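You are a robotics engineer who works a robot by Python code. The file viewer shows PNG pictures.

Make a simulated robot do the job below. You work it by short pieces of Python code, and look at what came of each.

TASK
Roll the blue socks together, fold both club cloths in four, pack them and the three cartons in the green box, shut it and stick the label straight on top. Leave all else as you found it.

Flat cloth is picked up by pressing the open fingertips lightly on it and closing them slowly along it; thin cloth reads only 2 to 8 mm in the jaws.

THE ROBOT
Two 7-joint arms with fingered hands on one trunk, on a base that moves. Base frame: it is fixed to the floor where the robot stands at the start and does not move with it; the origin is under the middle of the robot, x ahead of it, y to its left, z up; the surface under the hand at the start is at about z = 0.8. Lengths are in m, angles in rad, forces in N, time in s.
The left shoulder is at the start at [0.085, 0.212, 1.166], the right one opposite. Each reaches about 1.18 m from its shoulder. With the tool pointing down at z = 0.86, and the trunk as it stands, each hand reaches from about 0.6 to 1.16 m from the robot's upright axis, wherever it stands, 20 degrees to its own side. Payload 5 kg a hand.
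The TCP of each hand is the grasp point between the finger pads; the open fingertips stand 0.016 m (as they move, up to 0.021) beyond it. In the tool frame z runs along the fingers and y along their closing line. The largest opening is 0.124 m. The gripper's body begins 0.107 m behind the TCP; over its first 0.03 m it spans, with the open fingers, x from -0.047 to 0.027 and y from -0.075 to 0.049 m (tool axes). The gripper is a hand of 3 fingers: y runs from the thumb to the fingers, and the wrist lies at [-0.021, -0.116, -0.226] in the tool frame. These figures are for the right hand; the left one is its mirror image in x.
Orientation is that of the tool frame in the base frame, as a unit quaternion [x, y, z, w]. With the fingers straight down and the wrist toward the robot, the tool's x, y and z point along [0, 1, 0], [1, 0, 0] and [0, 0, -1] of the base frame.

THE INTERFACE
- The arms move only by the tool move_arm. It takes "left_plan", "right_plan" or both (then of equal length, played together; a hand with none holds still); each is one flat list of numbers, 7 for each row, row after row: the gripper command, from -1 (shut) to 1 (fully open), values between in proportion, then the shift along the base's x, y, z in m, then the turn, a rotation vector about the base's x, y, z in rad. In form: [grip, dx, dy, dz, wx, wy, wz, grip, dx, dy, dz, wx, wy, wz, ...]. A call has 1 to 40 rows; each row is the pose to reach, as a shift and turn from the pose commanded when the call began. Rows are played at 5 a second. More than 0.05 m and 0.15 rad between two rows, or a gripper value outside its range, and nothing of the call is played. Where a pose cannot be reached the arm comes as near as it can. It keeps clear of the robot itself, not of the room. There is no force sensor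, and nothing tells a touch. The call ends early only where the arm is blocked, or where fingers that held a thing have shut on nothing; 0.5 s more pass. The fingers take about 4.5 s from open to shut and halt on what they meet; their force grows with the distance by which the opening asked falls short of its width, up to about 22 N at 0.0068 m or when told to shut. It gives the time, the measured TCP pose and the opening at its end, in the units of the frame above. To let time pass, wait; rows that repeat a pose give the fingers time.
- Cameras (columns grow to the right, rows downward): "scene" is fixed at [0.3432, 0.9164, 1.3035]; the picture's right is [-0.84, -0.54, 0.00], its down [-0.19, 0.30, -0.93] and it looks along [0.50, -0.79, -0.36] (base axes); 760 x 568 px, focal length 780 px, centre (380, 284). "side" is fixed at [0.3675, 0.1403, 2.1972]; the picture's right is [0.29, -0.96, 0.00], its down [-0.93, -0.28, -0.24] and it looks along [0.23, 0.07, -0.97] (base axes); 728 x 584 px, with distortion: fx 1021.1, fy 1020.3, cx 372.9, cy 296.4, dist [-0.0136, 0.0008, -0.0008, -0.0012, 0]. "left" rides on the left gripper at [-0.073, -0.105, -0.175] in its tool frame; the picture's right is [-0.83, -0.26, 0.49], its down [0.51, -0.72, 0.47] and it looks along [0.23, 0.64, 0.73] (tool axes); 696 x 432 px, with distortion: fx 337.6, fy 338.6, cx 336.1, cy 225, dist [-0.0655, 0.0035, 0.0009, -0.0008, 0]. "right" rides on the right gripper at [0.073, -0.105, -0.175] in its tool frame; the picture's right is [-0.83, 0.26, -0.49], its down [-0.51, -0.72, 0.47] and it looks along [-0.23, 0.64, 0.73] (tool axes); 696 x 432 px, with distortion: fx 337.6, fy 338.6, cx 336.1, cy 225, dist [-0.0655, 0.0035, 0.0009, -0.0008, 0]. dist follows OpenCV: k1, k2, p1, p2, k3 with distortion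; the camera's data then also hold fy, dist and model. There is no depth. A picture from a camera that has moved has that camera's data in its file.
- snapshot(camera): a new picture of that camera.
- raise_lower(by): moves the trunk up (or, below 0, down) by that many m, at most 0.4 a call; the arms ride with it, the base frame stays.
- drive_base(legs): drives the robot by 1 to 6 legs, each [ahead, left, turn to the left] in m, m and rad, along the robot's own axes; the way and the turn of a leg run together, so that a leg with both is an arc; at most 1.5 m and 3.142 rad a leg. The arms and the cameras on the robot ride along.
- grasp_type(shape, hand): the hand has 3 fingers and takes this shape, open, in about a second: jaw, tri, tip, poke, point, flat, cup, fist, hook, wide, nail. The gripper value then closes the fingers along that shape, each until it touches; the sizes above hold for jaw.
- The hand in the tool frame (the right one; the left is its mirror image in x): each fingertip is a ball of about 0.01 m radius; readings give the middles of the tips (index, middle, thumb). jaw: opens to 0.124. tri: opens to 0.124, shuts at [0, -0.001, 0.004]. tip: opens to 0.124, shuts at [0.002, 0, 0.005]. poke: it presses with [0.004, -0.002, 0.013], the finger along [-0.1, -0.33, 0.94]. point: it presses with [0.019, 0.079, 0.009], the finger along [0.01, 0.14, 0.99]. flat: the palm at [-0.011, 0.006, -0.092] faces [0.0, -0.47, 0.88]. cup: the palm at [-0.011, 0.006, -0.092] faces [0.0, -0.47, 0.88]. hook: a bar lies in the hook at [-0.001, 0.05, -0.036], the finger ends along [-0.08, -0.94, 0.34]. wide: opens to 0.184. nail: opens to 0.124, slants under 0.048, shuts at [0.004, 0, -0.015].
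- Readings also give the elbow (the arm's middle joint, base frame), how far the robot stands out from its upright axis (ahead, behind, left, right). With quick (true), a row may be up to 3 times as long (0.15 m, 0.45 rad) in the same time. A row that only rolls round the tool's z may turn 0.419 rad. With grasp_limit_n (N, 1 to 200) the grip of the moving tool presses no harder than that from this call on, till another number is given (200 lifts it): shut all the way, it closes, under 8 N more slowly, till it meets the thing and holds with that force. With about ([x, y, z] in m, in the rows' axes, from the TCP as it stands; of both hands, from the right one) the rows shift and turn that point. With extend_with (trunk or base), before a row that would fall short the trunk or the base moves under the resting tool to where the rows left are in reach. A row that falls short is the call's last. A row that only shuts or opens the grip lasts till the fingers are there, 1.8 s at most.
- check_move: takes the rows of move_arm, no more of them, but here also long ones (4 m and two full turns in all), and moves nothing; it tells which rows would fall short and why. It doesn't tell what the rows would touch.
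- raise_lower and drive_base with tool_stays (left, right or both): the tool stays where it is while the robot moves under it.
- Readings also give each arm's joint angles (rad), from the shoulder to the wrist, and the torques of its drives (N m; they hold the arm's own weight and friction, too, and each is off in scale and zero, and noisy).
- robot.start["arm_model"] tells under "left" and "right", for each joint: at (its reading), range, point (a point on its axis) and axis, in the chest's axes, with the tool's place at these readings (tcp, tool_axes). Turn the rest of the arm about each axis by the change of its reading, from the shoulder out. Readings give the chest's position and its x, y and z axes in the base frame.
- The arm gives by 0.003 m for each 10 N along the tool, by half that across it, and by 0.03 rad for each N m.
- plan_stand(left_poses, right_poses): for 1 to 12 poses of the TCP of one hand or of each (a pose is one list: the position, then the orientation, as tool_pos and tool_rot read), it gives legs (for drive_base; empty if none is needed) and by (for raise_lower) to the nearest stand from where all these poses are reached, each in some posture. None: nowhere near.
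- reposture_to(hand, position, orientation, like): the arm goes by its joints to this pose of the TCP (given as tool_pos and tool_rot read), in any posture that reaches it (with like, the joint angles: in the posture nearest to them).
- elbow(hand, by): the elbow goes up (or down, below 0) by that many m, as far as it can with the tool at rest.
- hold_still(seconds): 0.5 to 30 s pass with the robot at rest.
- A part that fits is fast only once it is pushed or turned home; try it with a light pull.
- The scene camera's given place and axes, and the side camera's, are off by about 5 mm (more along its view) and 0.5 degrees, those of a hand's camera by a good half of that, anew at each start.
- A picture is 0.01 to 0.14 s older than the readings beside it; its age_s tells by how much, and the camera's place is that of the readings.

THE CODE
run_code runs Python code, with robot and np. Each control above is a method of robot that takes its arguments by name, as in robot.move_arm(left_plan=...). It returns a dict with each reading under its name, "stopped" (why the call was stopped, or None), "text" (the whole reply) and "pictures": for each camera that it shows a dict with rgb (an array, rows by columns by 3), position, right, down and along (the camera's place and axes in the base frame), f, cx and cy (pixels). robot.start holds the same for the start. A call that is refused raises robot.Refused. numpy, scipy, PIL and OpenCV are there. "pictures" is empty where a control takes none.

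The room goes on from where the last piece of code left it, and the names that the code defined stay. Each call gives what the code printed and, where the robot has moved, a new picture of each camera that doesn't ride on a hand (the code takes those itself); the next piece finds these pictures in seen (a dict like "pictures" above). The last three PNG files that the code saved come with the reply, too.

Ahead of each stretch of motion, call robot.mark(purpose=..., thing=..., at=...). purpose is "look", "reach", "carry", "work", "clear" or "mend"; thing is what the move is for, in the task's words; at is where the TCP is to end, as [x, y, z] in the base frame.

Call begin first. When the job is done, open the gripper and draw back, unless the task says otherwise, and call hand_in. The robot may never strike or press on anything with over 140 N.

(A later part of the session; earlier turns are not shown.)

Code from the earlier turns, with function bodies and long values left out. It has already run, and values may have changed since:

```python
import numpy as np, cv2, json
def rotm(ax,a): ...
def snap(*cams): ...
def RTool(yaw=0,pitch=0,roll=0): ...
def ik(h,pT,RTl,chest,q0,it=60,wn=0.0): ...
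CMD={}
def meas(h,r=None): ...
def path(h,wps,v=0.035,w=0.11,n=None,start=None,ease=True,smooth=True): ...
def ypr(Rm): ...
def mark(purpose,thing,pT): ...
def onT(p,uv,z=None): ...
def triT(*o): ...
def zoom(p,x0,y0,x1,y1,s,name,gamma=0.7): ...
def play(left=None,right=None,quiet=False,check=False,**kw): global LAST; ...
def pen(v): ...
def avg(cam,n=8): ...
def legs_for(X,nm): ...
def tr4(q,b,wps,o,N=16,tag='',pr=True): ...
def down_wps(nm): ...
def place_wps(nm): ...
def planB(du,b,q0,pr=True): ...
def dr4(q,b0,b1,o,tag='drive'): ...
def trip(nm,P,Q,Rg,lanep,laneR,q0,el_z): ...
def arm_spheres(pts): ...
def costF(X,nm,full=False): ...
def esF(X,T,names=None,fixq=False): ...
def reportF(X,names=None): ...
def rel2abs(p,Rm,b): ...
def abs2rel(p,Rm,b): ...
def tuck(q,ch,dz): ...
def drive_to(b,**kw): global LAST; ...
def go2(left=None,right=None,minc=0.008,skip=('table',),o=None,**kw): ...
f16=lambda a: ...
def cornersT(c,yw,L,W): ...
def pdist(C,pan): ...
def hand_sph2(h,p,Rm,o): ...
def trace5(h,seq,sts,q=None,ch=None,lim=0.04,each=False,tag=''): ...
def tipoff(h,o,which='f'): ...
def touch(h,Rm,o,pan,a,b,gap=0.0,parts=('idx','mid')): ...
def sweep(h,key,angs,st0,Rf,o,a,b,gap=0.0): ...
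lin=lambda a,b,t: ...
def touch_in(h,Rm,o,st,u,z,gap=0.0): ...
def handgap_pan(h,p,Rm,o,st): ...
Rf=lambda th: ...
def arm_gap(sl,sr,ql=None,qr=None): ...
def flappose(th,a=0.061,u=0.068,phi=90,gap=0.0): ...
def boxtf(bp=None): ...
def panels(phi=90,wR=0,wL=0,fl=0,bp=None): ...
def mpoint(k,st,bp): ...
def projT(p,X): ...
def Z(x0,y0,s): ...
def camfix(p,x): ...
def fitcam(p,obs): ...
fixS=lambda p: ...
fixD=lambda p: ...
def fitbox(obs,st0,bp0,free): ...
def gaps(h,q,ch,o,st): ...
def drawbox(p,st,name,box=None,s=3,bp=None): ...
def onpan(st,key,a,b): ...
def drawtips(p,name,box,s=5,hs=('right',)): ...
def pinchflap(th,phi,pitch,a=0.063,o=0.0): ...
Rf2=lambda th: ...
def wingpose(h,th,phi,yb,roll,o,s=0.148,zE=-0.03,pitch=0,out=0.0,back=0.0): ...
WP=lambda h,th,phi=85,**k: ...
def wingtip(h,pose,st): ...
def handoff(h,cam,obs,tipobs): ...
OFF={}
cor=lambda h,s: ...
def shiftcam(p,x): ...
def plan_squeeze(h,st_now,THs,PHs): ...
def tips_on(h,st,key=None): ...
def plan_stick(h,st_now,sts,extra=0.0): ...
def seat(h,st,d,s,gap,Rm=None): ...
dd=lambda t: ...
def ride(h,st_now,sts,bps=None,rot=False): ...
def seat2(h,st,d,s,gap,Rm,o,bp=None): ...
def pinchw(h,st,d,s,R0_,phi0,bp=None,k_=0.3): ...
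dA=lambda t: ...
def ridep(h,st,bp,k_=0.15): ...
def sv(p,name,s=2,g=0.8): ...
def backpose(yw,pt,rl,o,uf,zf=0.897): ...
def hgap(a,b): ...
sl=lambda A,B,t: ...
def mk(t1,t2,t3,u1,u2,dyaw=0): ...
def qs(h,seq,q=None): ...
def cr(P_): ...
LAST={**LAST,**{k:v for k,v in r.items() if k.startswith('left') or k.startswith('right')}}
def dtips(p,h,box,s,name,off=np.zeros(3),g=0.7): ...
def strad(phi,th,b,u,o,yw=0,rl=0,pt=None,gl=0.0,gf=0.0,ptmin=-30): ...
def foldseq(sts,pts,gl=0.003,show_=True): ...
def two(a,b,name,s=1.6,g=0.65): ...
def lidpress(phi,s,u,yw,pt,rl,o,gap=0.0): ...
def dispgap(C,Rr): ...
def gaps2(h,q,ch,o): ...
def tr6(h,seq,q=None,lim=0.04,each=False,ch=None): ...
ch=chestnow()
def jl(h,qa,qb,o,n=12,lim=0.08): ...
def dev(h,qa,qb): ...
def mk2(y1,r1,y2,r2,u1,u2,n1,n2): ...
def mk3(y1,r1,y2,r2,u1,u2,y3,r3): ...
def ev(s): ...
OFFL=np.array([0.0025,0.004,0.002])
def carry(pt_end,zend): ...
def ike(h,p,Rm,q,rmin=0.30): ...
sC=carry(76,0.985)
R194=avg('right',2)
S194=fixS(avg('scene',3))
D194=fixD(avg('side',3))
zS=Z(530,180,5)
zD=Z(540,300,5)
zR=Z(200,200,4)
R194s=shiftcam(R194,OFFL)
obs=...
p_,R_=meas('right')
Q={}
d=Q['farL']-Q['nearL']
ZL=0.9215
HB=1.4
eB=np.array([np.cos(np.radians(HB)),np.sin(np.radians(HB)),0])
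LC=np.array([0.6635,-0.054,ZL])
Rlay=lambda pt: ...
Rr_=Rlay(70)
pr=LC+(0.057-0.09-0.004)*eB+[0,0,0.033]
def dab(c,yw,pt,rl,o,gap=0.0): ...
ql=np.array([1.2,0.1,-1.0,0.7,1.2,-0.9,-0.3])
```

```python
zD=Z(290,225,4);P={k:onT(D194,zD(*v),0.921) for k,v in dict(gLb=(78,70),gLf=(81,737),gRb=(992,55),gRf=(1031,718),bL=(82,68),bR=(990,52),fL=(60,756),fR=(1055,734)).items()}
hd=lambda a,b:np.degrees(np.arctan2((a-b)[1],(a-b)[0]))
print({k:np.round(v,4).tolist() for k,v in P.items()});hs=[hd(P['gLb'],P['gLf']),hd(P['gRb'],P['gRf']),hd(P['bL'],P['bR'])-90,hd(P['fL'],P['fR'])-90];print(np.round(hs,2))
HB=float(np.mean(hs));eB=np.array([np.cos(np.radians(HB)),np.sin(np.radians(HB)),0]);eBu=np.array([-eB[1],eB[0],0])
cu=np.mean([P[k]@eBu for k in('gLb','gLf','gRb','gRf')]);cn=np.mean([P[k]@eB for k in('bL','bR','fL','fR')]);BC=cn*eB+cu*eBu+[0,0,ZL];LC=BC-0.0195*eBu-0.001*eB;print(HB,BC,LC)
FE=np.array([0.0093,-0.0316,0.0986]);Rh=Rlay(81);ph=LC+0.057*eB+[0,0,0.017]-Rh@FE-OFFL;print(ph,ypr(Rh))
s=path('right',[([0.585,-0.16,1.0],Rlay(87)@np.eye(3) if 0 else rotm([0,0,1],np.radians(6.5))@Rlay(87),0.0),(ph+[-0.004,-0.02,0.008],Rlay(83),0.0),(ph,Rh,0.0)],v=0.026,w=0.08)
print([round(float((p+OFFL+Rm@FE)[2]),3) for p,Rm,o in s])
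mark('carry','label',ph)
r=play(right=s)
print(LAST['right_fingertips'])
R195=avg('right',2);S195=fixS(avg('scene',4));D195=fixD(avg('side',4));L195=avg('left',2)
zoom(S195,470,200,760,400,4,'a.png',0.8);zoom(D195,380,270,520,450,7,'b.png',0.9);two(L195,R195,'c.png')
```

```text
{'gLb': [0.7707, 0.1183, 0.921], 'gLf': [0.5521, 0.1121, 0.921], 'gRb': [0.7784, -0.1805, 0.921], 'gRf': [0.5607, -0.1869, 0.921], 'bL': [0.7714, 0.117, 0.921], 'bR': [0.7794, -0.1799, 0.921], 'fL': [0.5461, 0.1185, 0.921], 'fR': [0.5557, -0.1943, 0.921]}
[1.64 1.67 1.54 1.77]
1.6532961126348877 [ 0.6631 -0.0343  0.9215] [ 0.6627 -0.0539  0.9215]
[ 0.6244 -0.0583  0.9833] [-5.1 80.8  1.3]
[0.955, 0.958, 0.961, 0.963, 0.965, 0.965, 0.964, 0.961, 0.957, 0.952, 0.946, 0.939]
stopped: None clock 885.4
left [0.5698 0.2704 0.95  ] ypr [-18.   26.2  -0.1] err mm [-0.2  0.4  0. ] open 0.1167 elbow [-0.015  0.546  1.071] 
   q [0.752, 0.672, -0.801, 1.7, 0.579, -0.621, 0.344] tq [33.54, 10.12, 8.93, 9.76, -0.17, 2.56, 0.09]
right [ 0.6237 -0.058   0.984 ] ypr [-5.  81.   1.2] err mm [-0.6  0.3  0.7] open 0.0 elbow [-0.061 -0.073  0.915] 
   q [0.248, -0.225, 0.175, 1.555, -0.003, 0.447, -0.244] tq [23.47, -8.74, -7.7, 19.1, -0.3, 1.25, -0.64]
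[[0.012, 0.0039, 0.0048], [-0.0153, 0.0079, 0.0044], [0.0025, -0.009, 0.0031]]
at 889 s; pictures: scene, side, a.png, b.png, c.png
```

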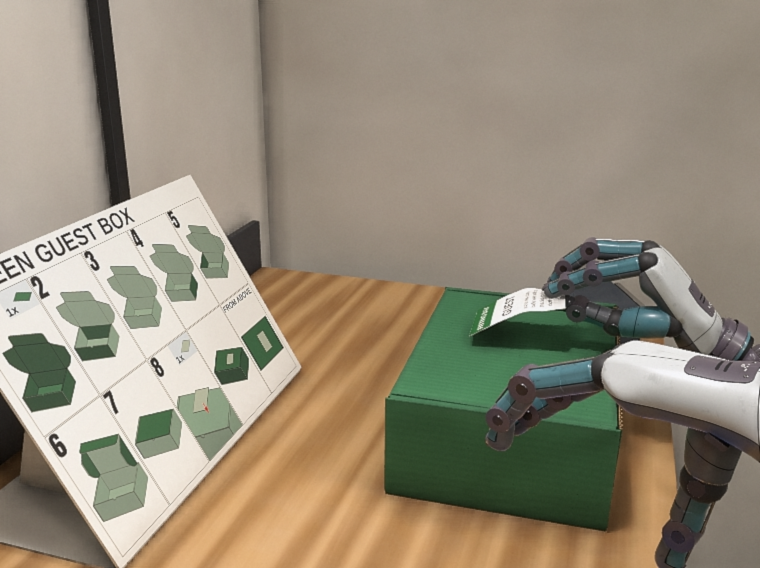

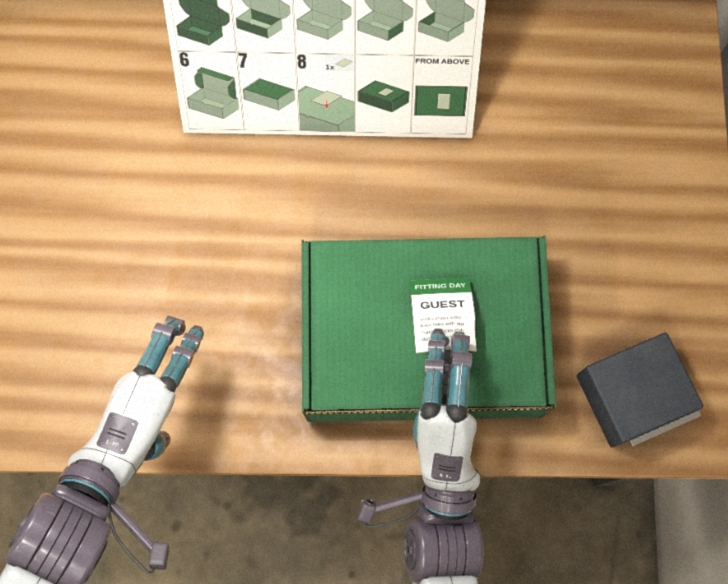

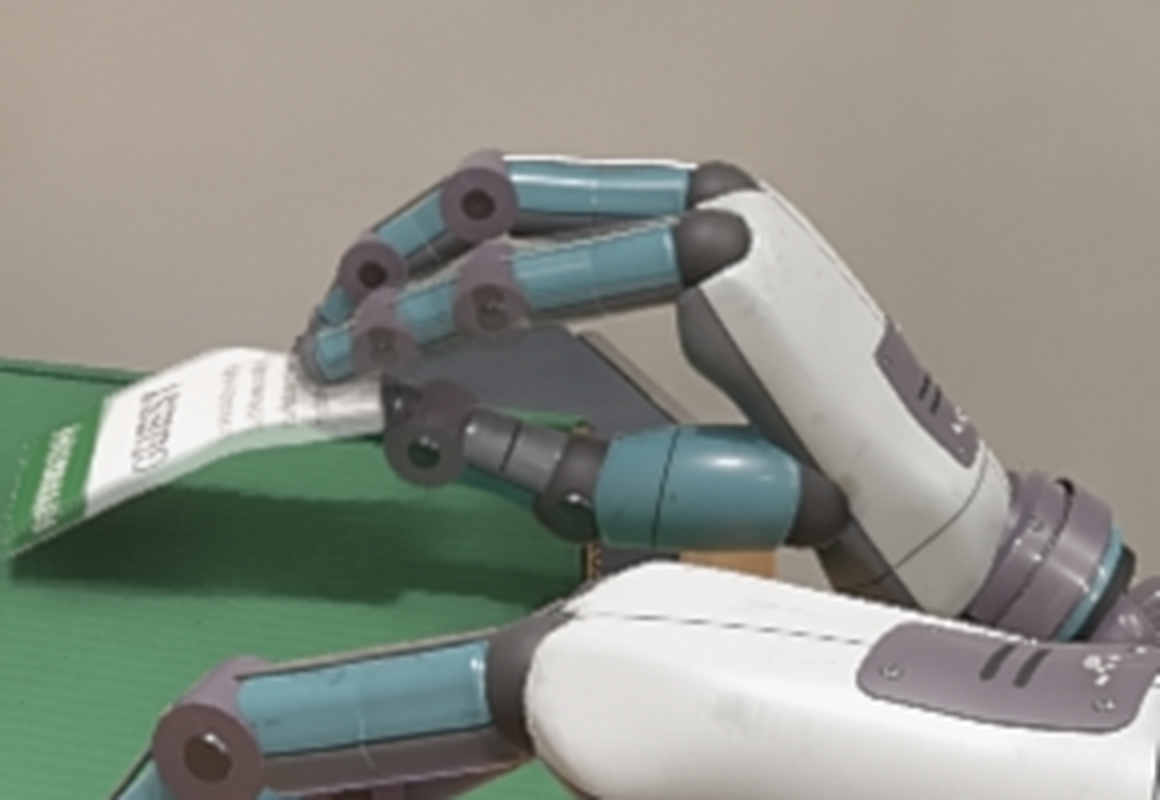

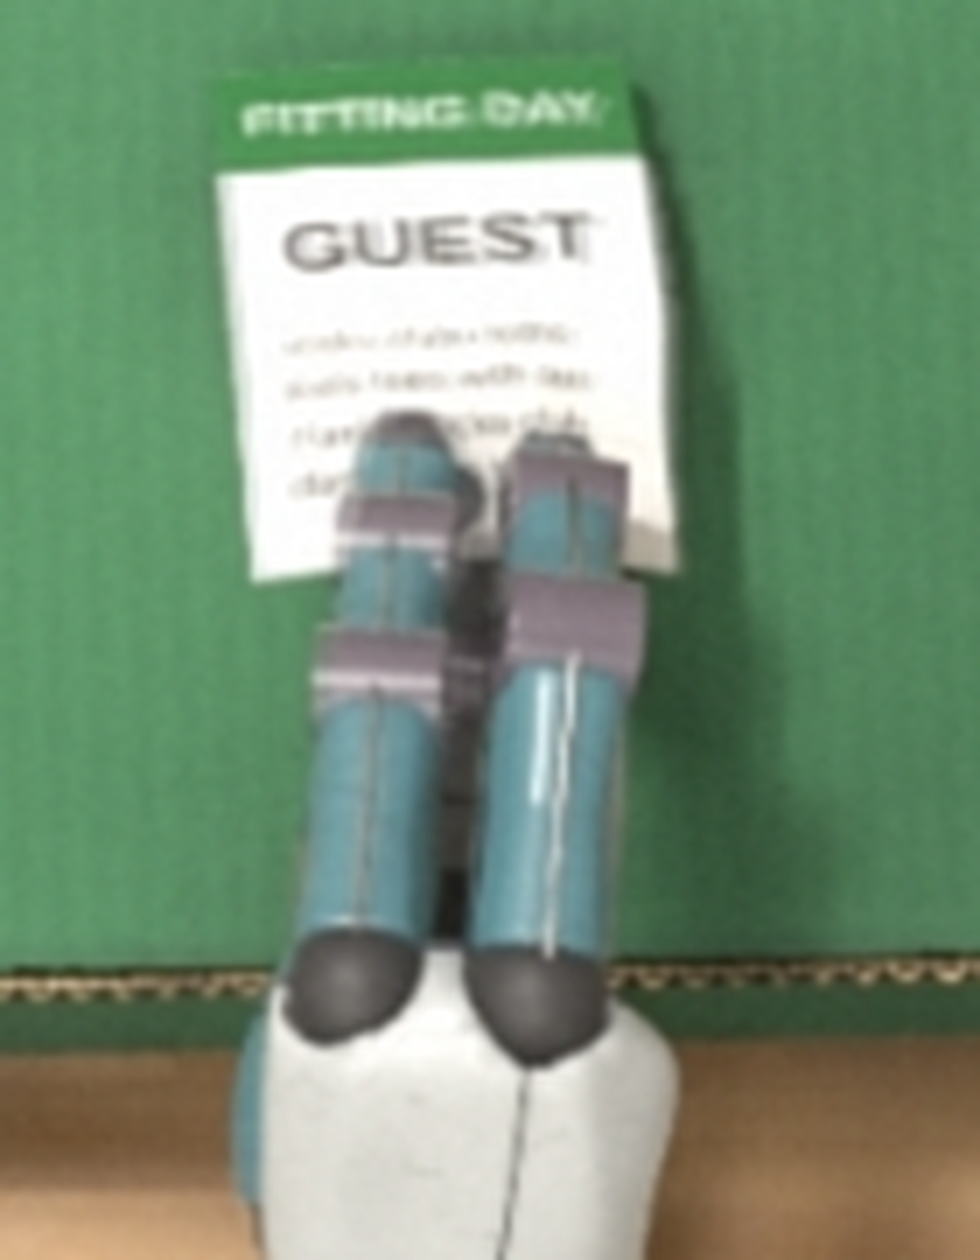

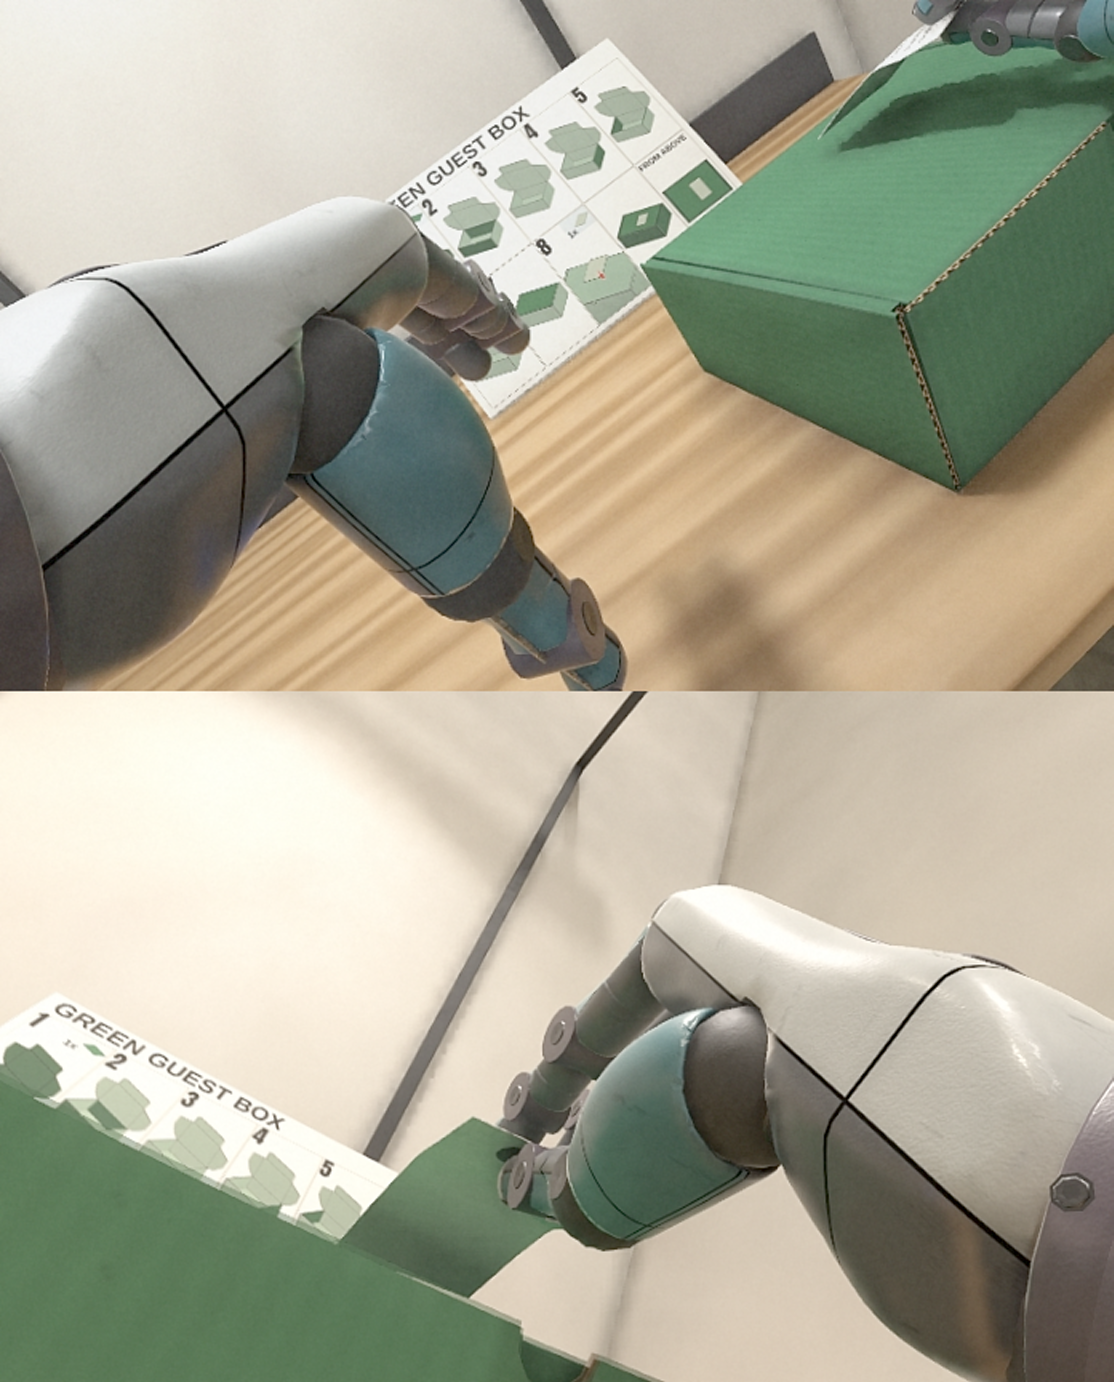

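```python
S196=fixS(snap('scene'));D196=fixD(snap('side'));L196=snap('left')
zoom(S196,460,270,590,360,9,'a.png',0.7);zoom(D196,400,270,490,360,11,'b.png',0.9);zoom(L196,490,0,640,110,8,'c.png',0.8)
print(robot.snapshot(camera='right')['text'][:600])
```

```text
taken
at 893 s; pictures: a.png, b.png, c.png
```

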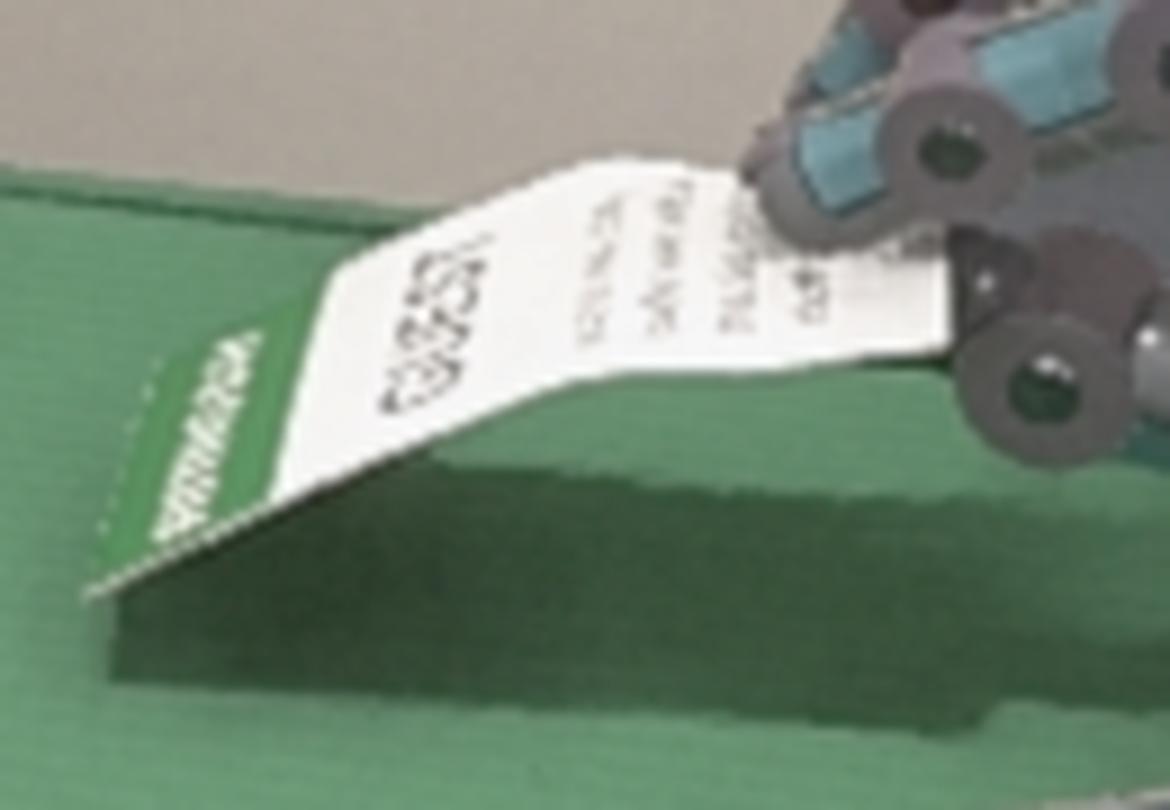

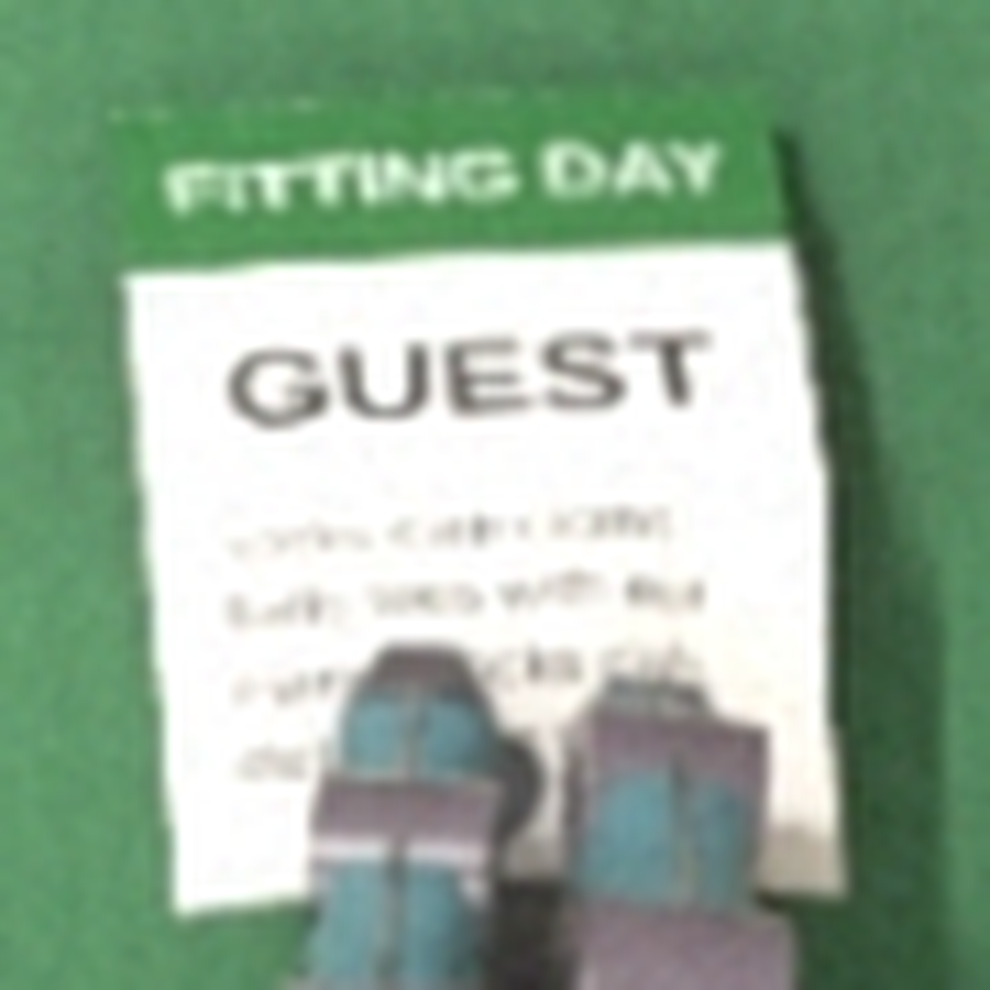

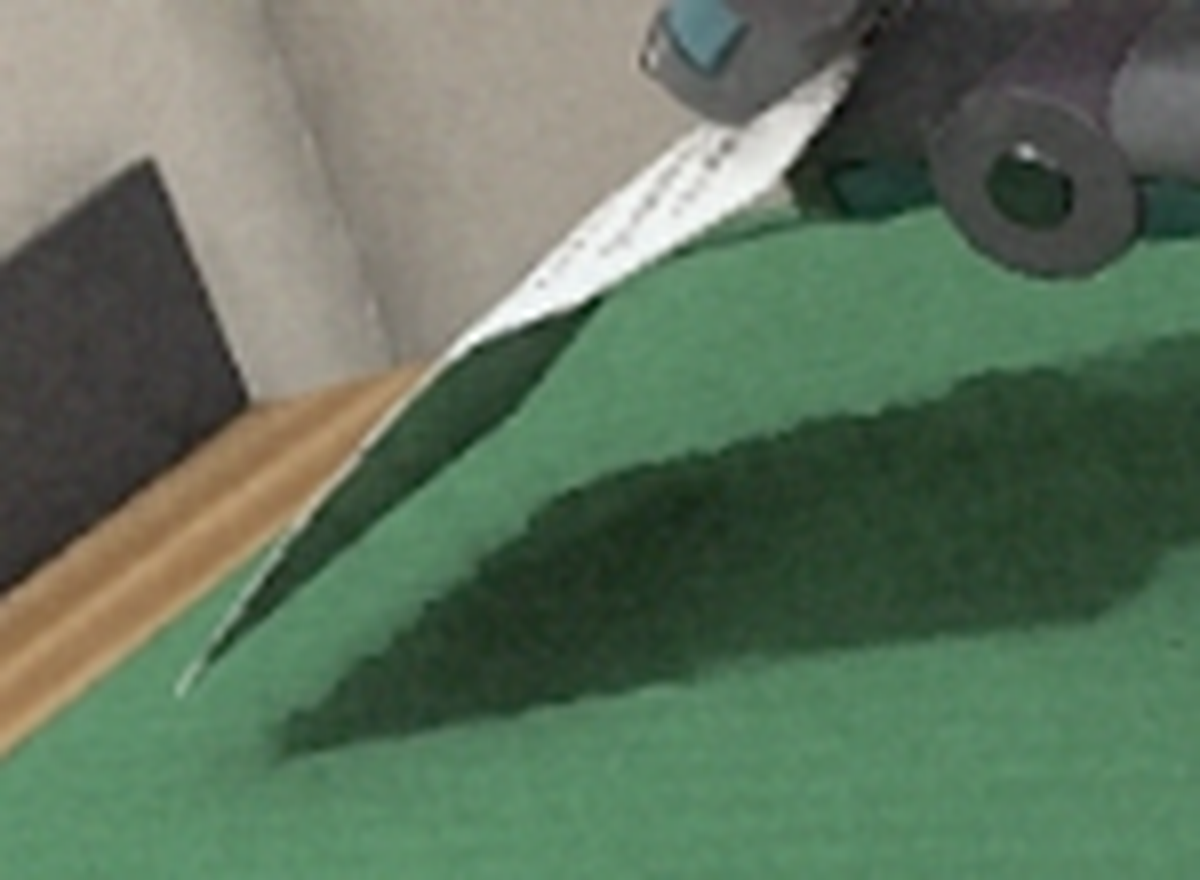

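```python
zS=Z(460,270,9);zD=Z(400,270,11)
obs={'farL':[(S196,zS(82,598)),(D196,zD(104,112))],'farR':[(S196,zS(160,358)),(D196,zD(768,85))],'hdrL':[(S196,zS(270,503)),(D196,zD(123,275))],'hdrR':[(S196,zS(332,268)),(D196,zD(795,240))],'nearL':[(S196,zS(950,348)),(D196,zD(176,916))]}
for k,o in obs.items():
    r_=triT(*o);X=r_[0] if isinstance(r_,tuple) else r_;Q[k]=X;d=X-LC
    print(k,np.round([d@eB,d@eBu,d[2]],4),[np.round(projT(p,X)-np.array(uv),1).tolist() for p,uv in o])
for a,b in (('farL','farR'),('hdrL','hdrR')):
    d=Q[a]-Q[b];print(np.linalg.norm(d),np.degrees(np.arctan2(d[1],d[0]))-90-HB,np.degrees(np.arcsin(d[2]/np.linalg.norm(d))))
print(hd(Q['farL'],Q['nearL'])-HB)
X=onT(D196,zD(848,893),Q['nearL'][2]+0.002);print(hd(Q['nearL'],X)-90-HB,np.round([(X-LC)@eB,(X-LC)@eBu],4))
p_,R_=meas('right');print(np.round([(p_-LC)@eB,(p_-LC)@eBu,p_[2]-ZL],4))
```

```text
farL [0.0556 0.0403 0.013 ] [[-0.4, -0.1], [0.0, 0.4]]
farR [ 0.0572 -0.0371  0.0143] [[-0.2, -0.1], [0.0, 0.2]]
hdrL [0.0327 0.0392 0.0284] [[-0.1, -0.0], [0.0, 0.1]]
hdrR [ 0.0349 -0.0379  0.0297] [[-0.1, -0.0], [0.0, 0.1]]
nearL [-0.0472  0.0365  0.0577] [[0.0, 0.0], [0.0, -0.0]]
0.07740026815670659 1.1502652449320325 -0.9608440359488992
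0.0771675938583598 1.6143203401991317 -0.9980680824765121
2.138751308211955
0.5317345576349086 [-0.0465 -0.0377]
[-0.0391 -0.003   0.0625]
at 893 s; pictures: none, as the robot has not moved
```

```python
p0,R0_,_=CMD['right'];pin=p0+R0_@np.array([0,-0.003,0.0045])
def layp(t):
    Rz=rotm([0,0,1],np.radians(-1.2*min(1,3*t)));Rm=Rz@rotm(eBu,np.radians(11*t**1.3))@rotm(eB,np.radians(0.8*min(1,3*t)))@R0_
    c=pin+[0,0,-0.0225*t]+0.0008*min(1,3*t)*eBu+0.001*t*eB
    return (c-Rm@np.array([0,-0.003,0.0045]),Rm,0.0)
sr=[layp(t) for t in (0.12,0.25,0.38,0.52,0.66,0.8,0.92,1.0)];print(np.round(sr[-1][0],4),ypr(sr[-1][1]))
YL=-45
PD=dab(LC+0.039*eB,YL,-3,0,0.124);print(np.round(PD[0],3))
wl=[([0.585,0.215,0.995],RTool(-27,15,0),0.124),(PD[0]+[-0.015,0.105,0.05],RTool(-40,0,0),0.124)]
sl_=path('left',wl,v=0.03,w=0.1);print(len(sl_));tr6('left',sl_,lim=0.05);print(min(hgap(a,sr[-1])[0] for a in sl_))
mark('carry','label',sr[-1][0])
r=play(left=sl_,right=sr)
print(LAST['right_fingertips'])
S197=fixS(snap('scene'));D197=fixD(snap('side'));L197=snap('left')
zoom(S197,400,200,760,420,3,'a.png',0.7);zoom(D197,400,270,490,360,11,'b.png',0.9);sv(L197,'c.png',2,0.7)
```

```text
[ 0.6261 -0.0574  0.9615] [-6.6 69.8  0.7]
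[ 0.648 -0.004  0.94 ]
8
  left [ 1.21  0.32 -1.08  1.28  1.08 -1.07 -0.09] elb [0.18 0.42 1.17] err 0.0 marg 0.72 q6 -0.68 dq 0.1 {}
0.088
stopped: None clock 896.2
left [0.6339 0.1013 0.989 ] ypr [-40.1   0.2   0. ] err mm [ 1.   0.1 -0.8] open 0.1167 elbow [0.182 0.421 1.168] 
   q [1.21, 0.316, -1.072, 1.278, 1.075, -1.073, -0.096] tq [45.65, 0.75, 9.1, 7.42, 0.37, 2.04, -0.05]
right [ 0.6257 -0.0575  0.9619] ypr [-6.4 70.   0.6] err mm [-0.4 -0.1  0.4] open 0.0 elbow [-0.069 -0.064  0.915] 
   q [0.234, -0.244, 0.164, 1.628, 0.314, 0.222, -0.588] tq [22.84, -9.39, -7.74, 19.69, -0.26, 1.11, -0.61]
[[0.0101, 0.0059, 0.0052], [-0.0144, 0.0067, 0.0035], [0.0014, -0.0094, 0.0022]]
at 897 s; pictures: scene, side, a.png, b.png, c.png
```

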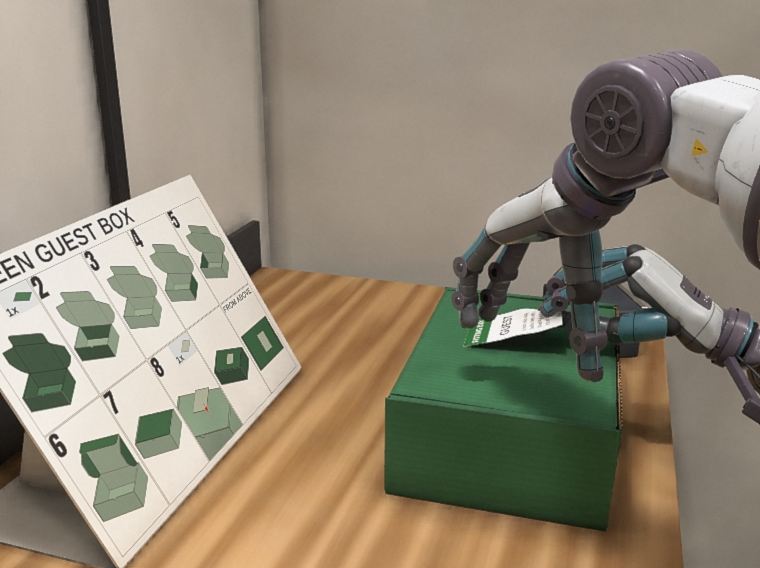

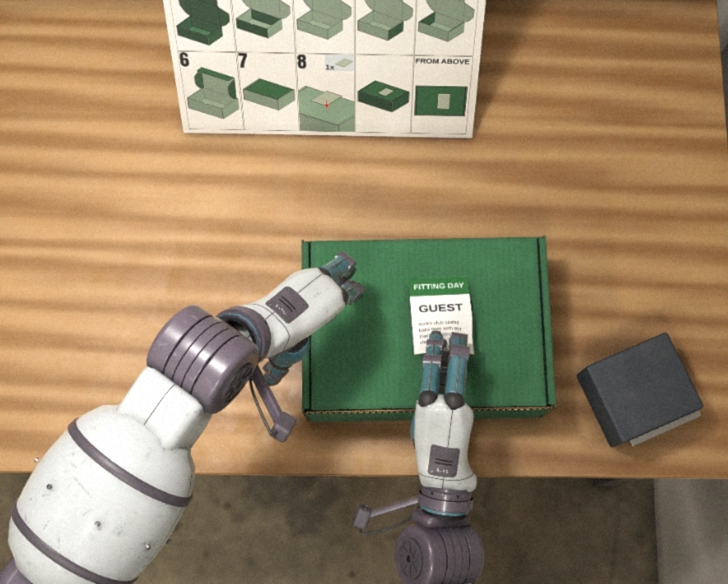

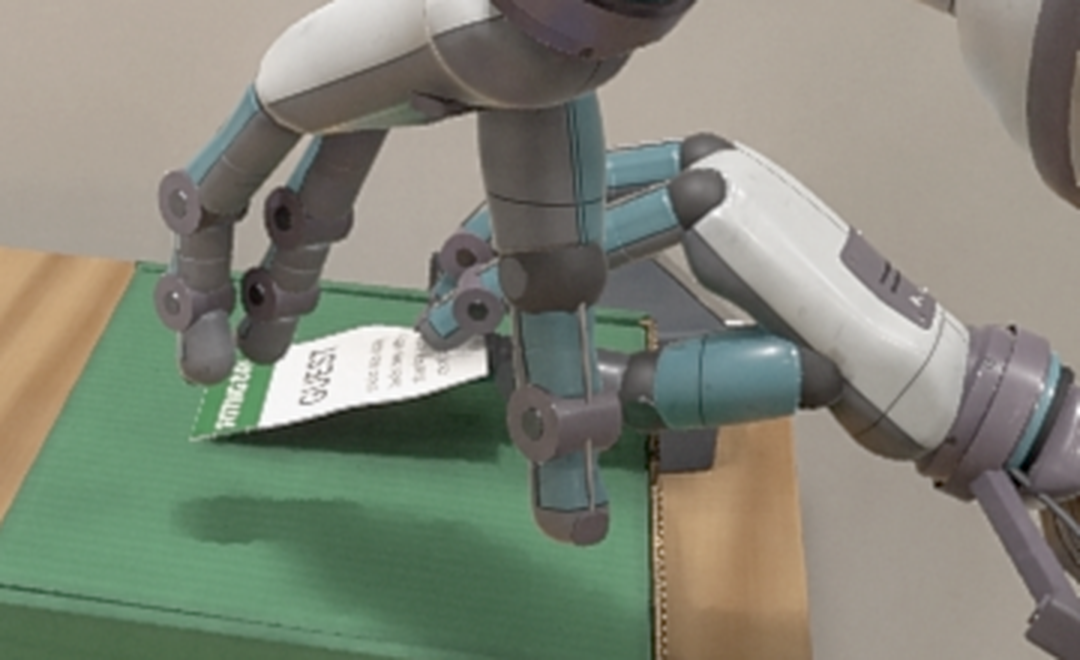

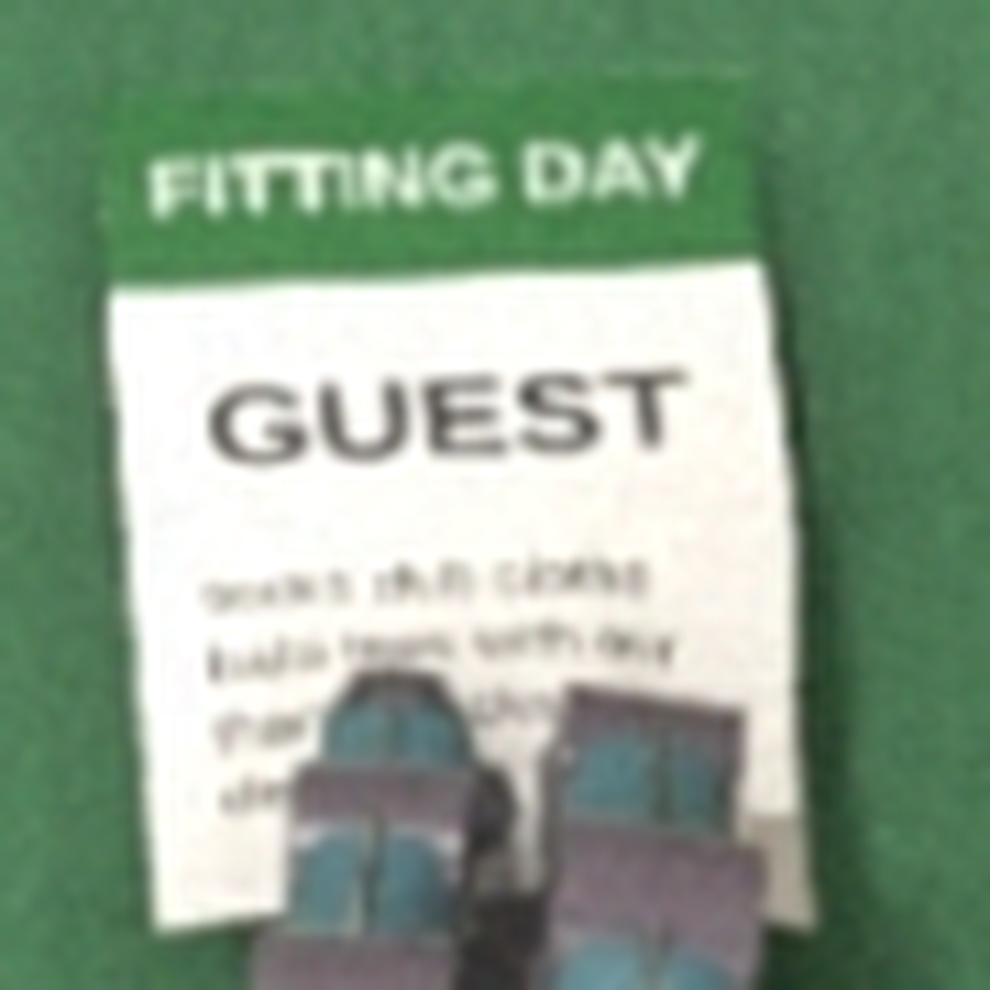

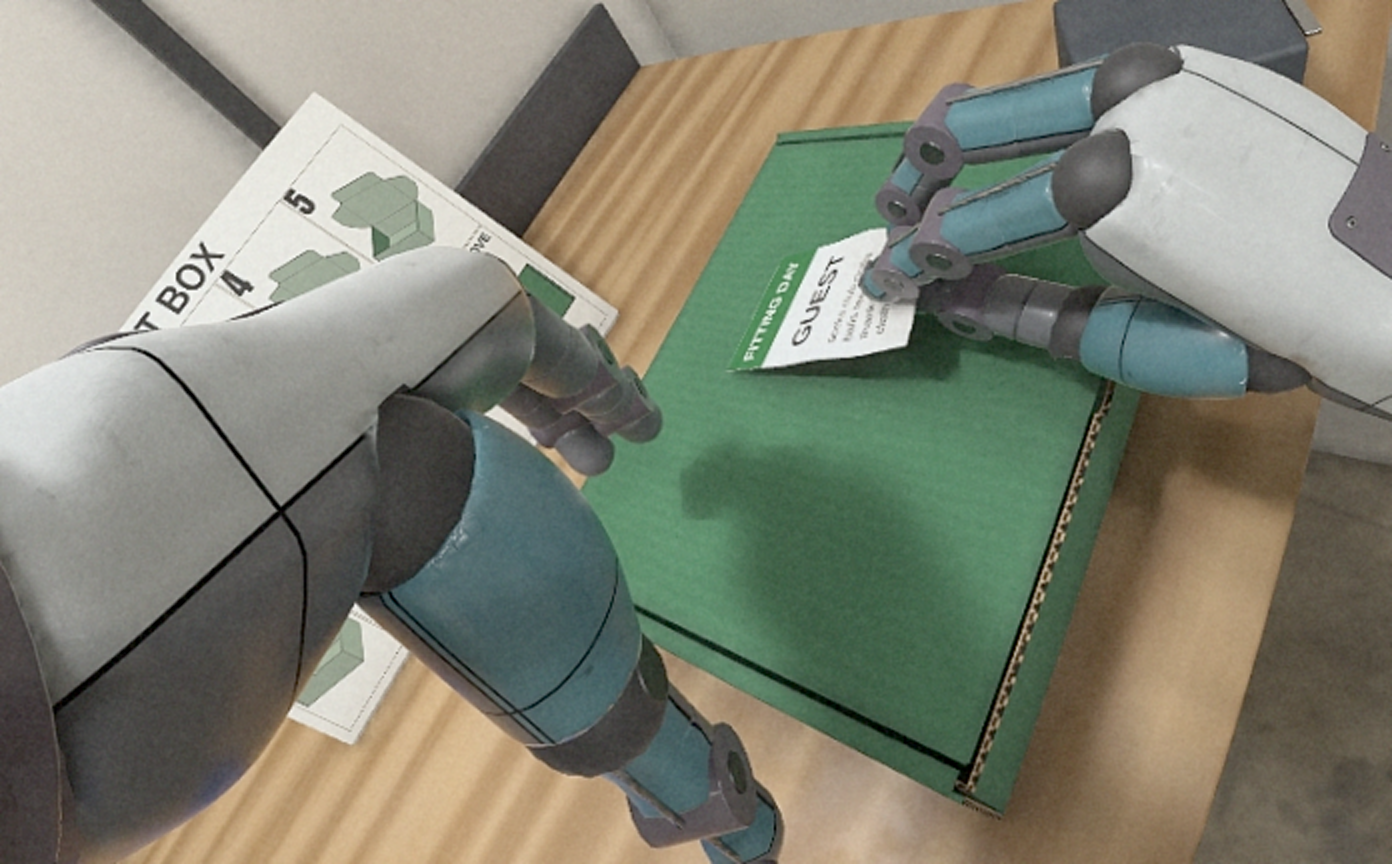

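```python
dtips(S197,'left',(440,260,630,400),6,'a.png',OFF['left']);dtips(D197,'left',(240,230,400,400),6,'b.png',OFF['left'])
zS=Z(400,200,3);zD=Z(400,270,11);zL=Z(0,0,2);Ls=shiftcam(L197,OFF['left'])
for k,o in {'farL':[(S197,zS(191,440)),(D197,zD(95,100))],'hdrL':[(S197,zS(258,430)),(D197,zD(108,293))],'nearL':[(S197,zS(488,374)),(D197,zD(157,935))]}.items():
    r_=triT(*o);X=r_[0] if isinstance(r_,tuple) else r_;d=X-LC;print(k,np.round([d@eB,d@eBu,d[2]],4),np.round(2*projT(Ls,X)))
```

```text
farL [ 0.0608  0.0408 -0.0005] [728. 368.]
hdrL [0.0357 0.0402 0.0068] [763. 365.]
nearL [-0.046   0.0379  0.0391] [911. 339.]
at 897 s; pictures: a.png, b.png
```

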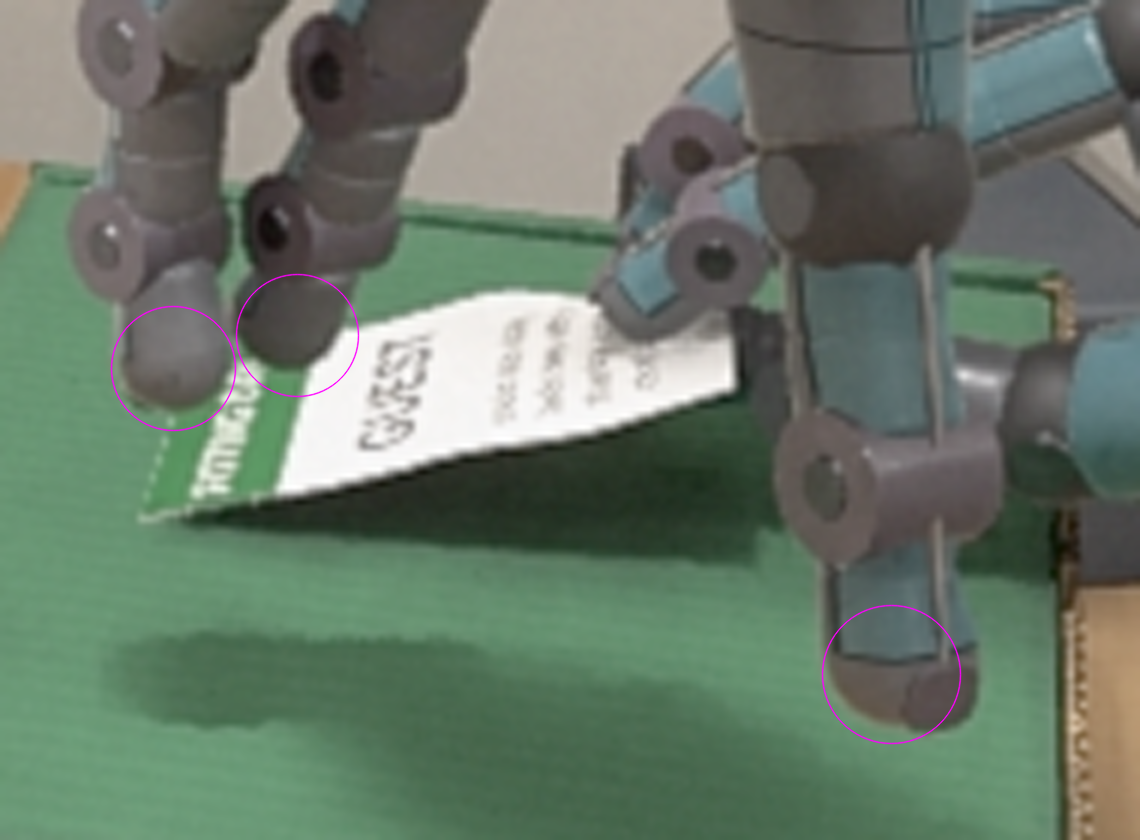

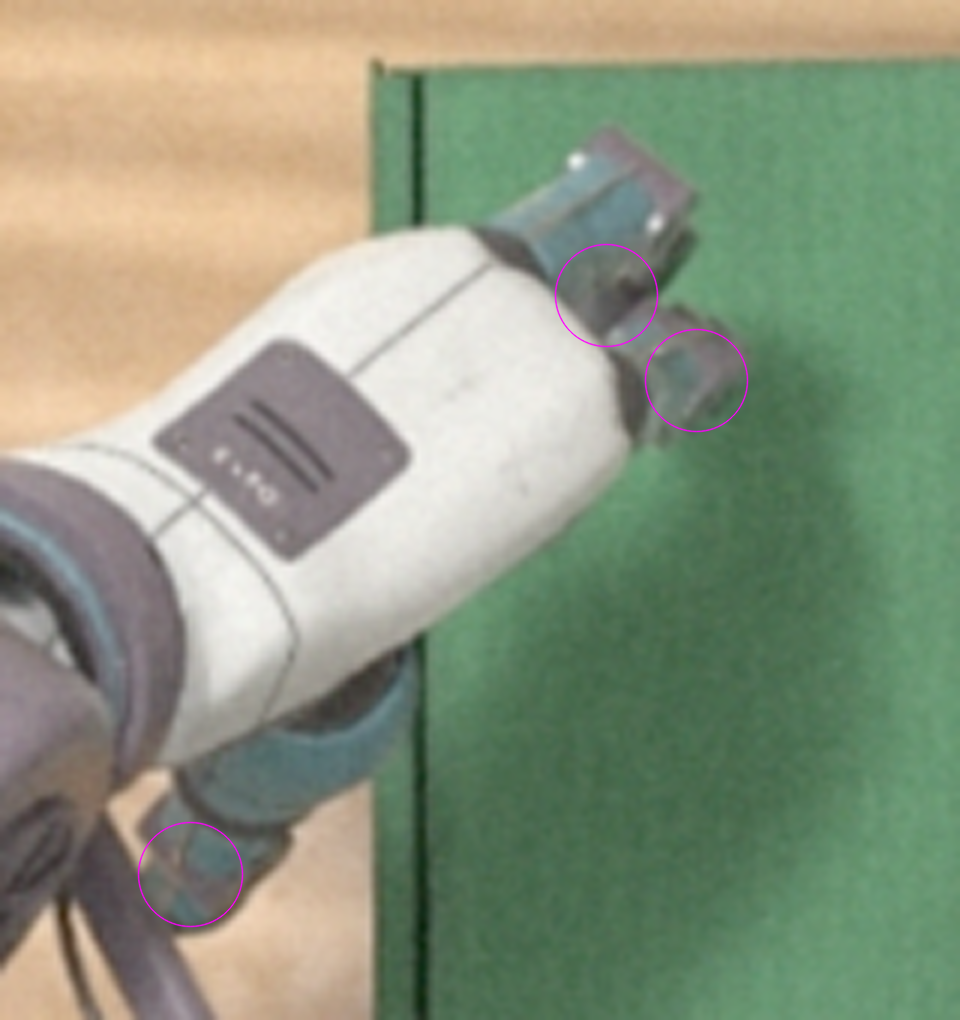

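```python
OFFP=np.array([0.004,0.0065,0.0095])
def dabt(a,b,gap,yw=YL,pt=-3.5):
    p,Rm,o=dab(LC+a*eB+b*eBu,yw,pt,0,0.124,gap);return (p-OFFP,Rm,o)
sl_=path('left',[(dabt(0.038,0.025,0.04)[0],dabt(0,0,0)[1],0.124),dabt(0.042,0.001,0.016)],v=0.028)+[dabt(0.042,0.001,g) for g in (0.008,0.003,-0.001,-0.004,-0.005,-0.005)]
p0,R0_,_=CMD['right'];pin=p0+R0_@np.array([0,-0.003,0.0045]);n1=len(sl_)-6
def adj(t1,t2):
    Rm=rotm([0,0,1],np.radians(-1.2*t1))@R0_;c=pin+0.002*t1*eBu+t2*(0.0015*eB+[0,0,-0.002]);return (c-Rm@np.array([0,-0.003,0.0045]),Rm,0.0)
sr=[adj(t,0) for t in np.linspace(1/n1,1,n1)]+[adj(1,t) for t in (0.3,0.7,1,1,1,1)]
print(len(sl_),min(hgap((a[0]+OFFP,a[1],a[2]),(b[0]+OFFL,b[1],0.0)) for a,b in zip(sl_,sr)));tr6('left',[(p+OFFP,a,o) for p,a,o in sl_],lim=0.03)
mark('work','label',sl_[-1][0])
r=play(left=sl_,right=sr)
print(LAST['right_fingertips'],LAST['left_fingertips'])
S198=fixS(snap('scene'));D198=fixD(snap('side'));L198=snap('left')
zoom(S198,400,200,760,420,3,'a.png',0.7);zoom(D198,360,240,520,400,6,'b.png',0.9);zoom(L198,230,120,600,400,4,'c.png',0.7)
```

```text
12 (0.029, 'body', 'idx1.7')
  left [ 1.23  0.09 -1.14  1.02  1.07 -1.04 -0.19] elb [0.22 0.32 1.17] err 0.0003 marg 0.49 q6 -1.04 dq 0.05 {'lid': (-0.005, 'idx0')}
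stopped: None clock 900.3
left [ 0.6474 -0.01    0.9298] ypr [-45.1  -2.3   0.3] err mm [ 0.6 -0.7  3.9] open 0.1155 elbow [0.213 0.318 1.16 ] 
   q [1.21, 0.091, -1.131, 1.037, 1.049, -1.018, -0.178] tq [38.63, -0.34, 5.0, 4.74, -0.01, 0.58, -0.04]
right [ 0.6273 -0.0555  0.9583] ypr [-8.  69.8  0.7] err mm [-0.3 -0.2 -1.2] open 0.0 elbow [-0.066 -0.08   0.912] 
   q [0.234, -0.208, 0.11, 1.609, 0.613, 0.274, -0.862] tq [24.31, -9.05, -7.4, 21.14, -0.52, 1.11, -0.56]
[[0.0104, 0.0046, 0.0051], [-0.0144, 0.0067, 0.0035], [0.0014, -0.0094, 0.0022]] [[-0.0094, 0.0709, 0.0039], [0.0151, 0.0712, 0.0043], [0.0005, -0.0719, 0.0025]]
at 901 s; pictures: scene, side, a.png, b.png, c.png
```

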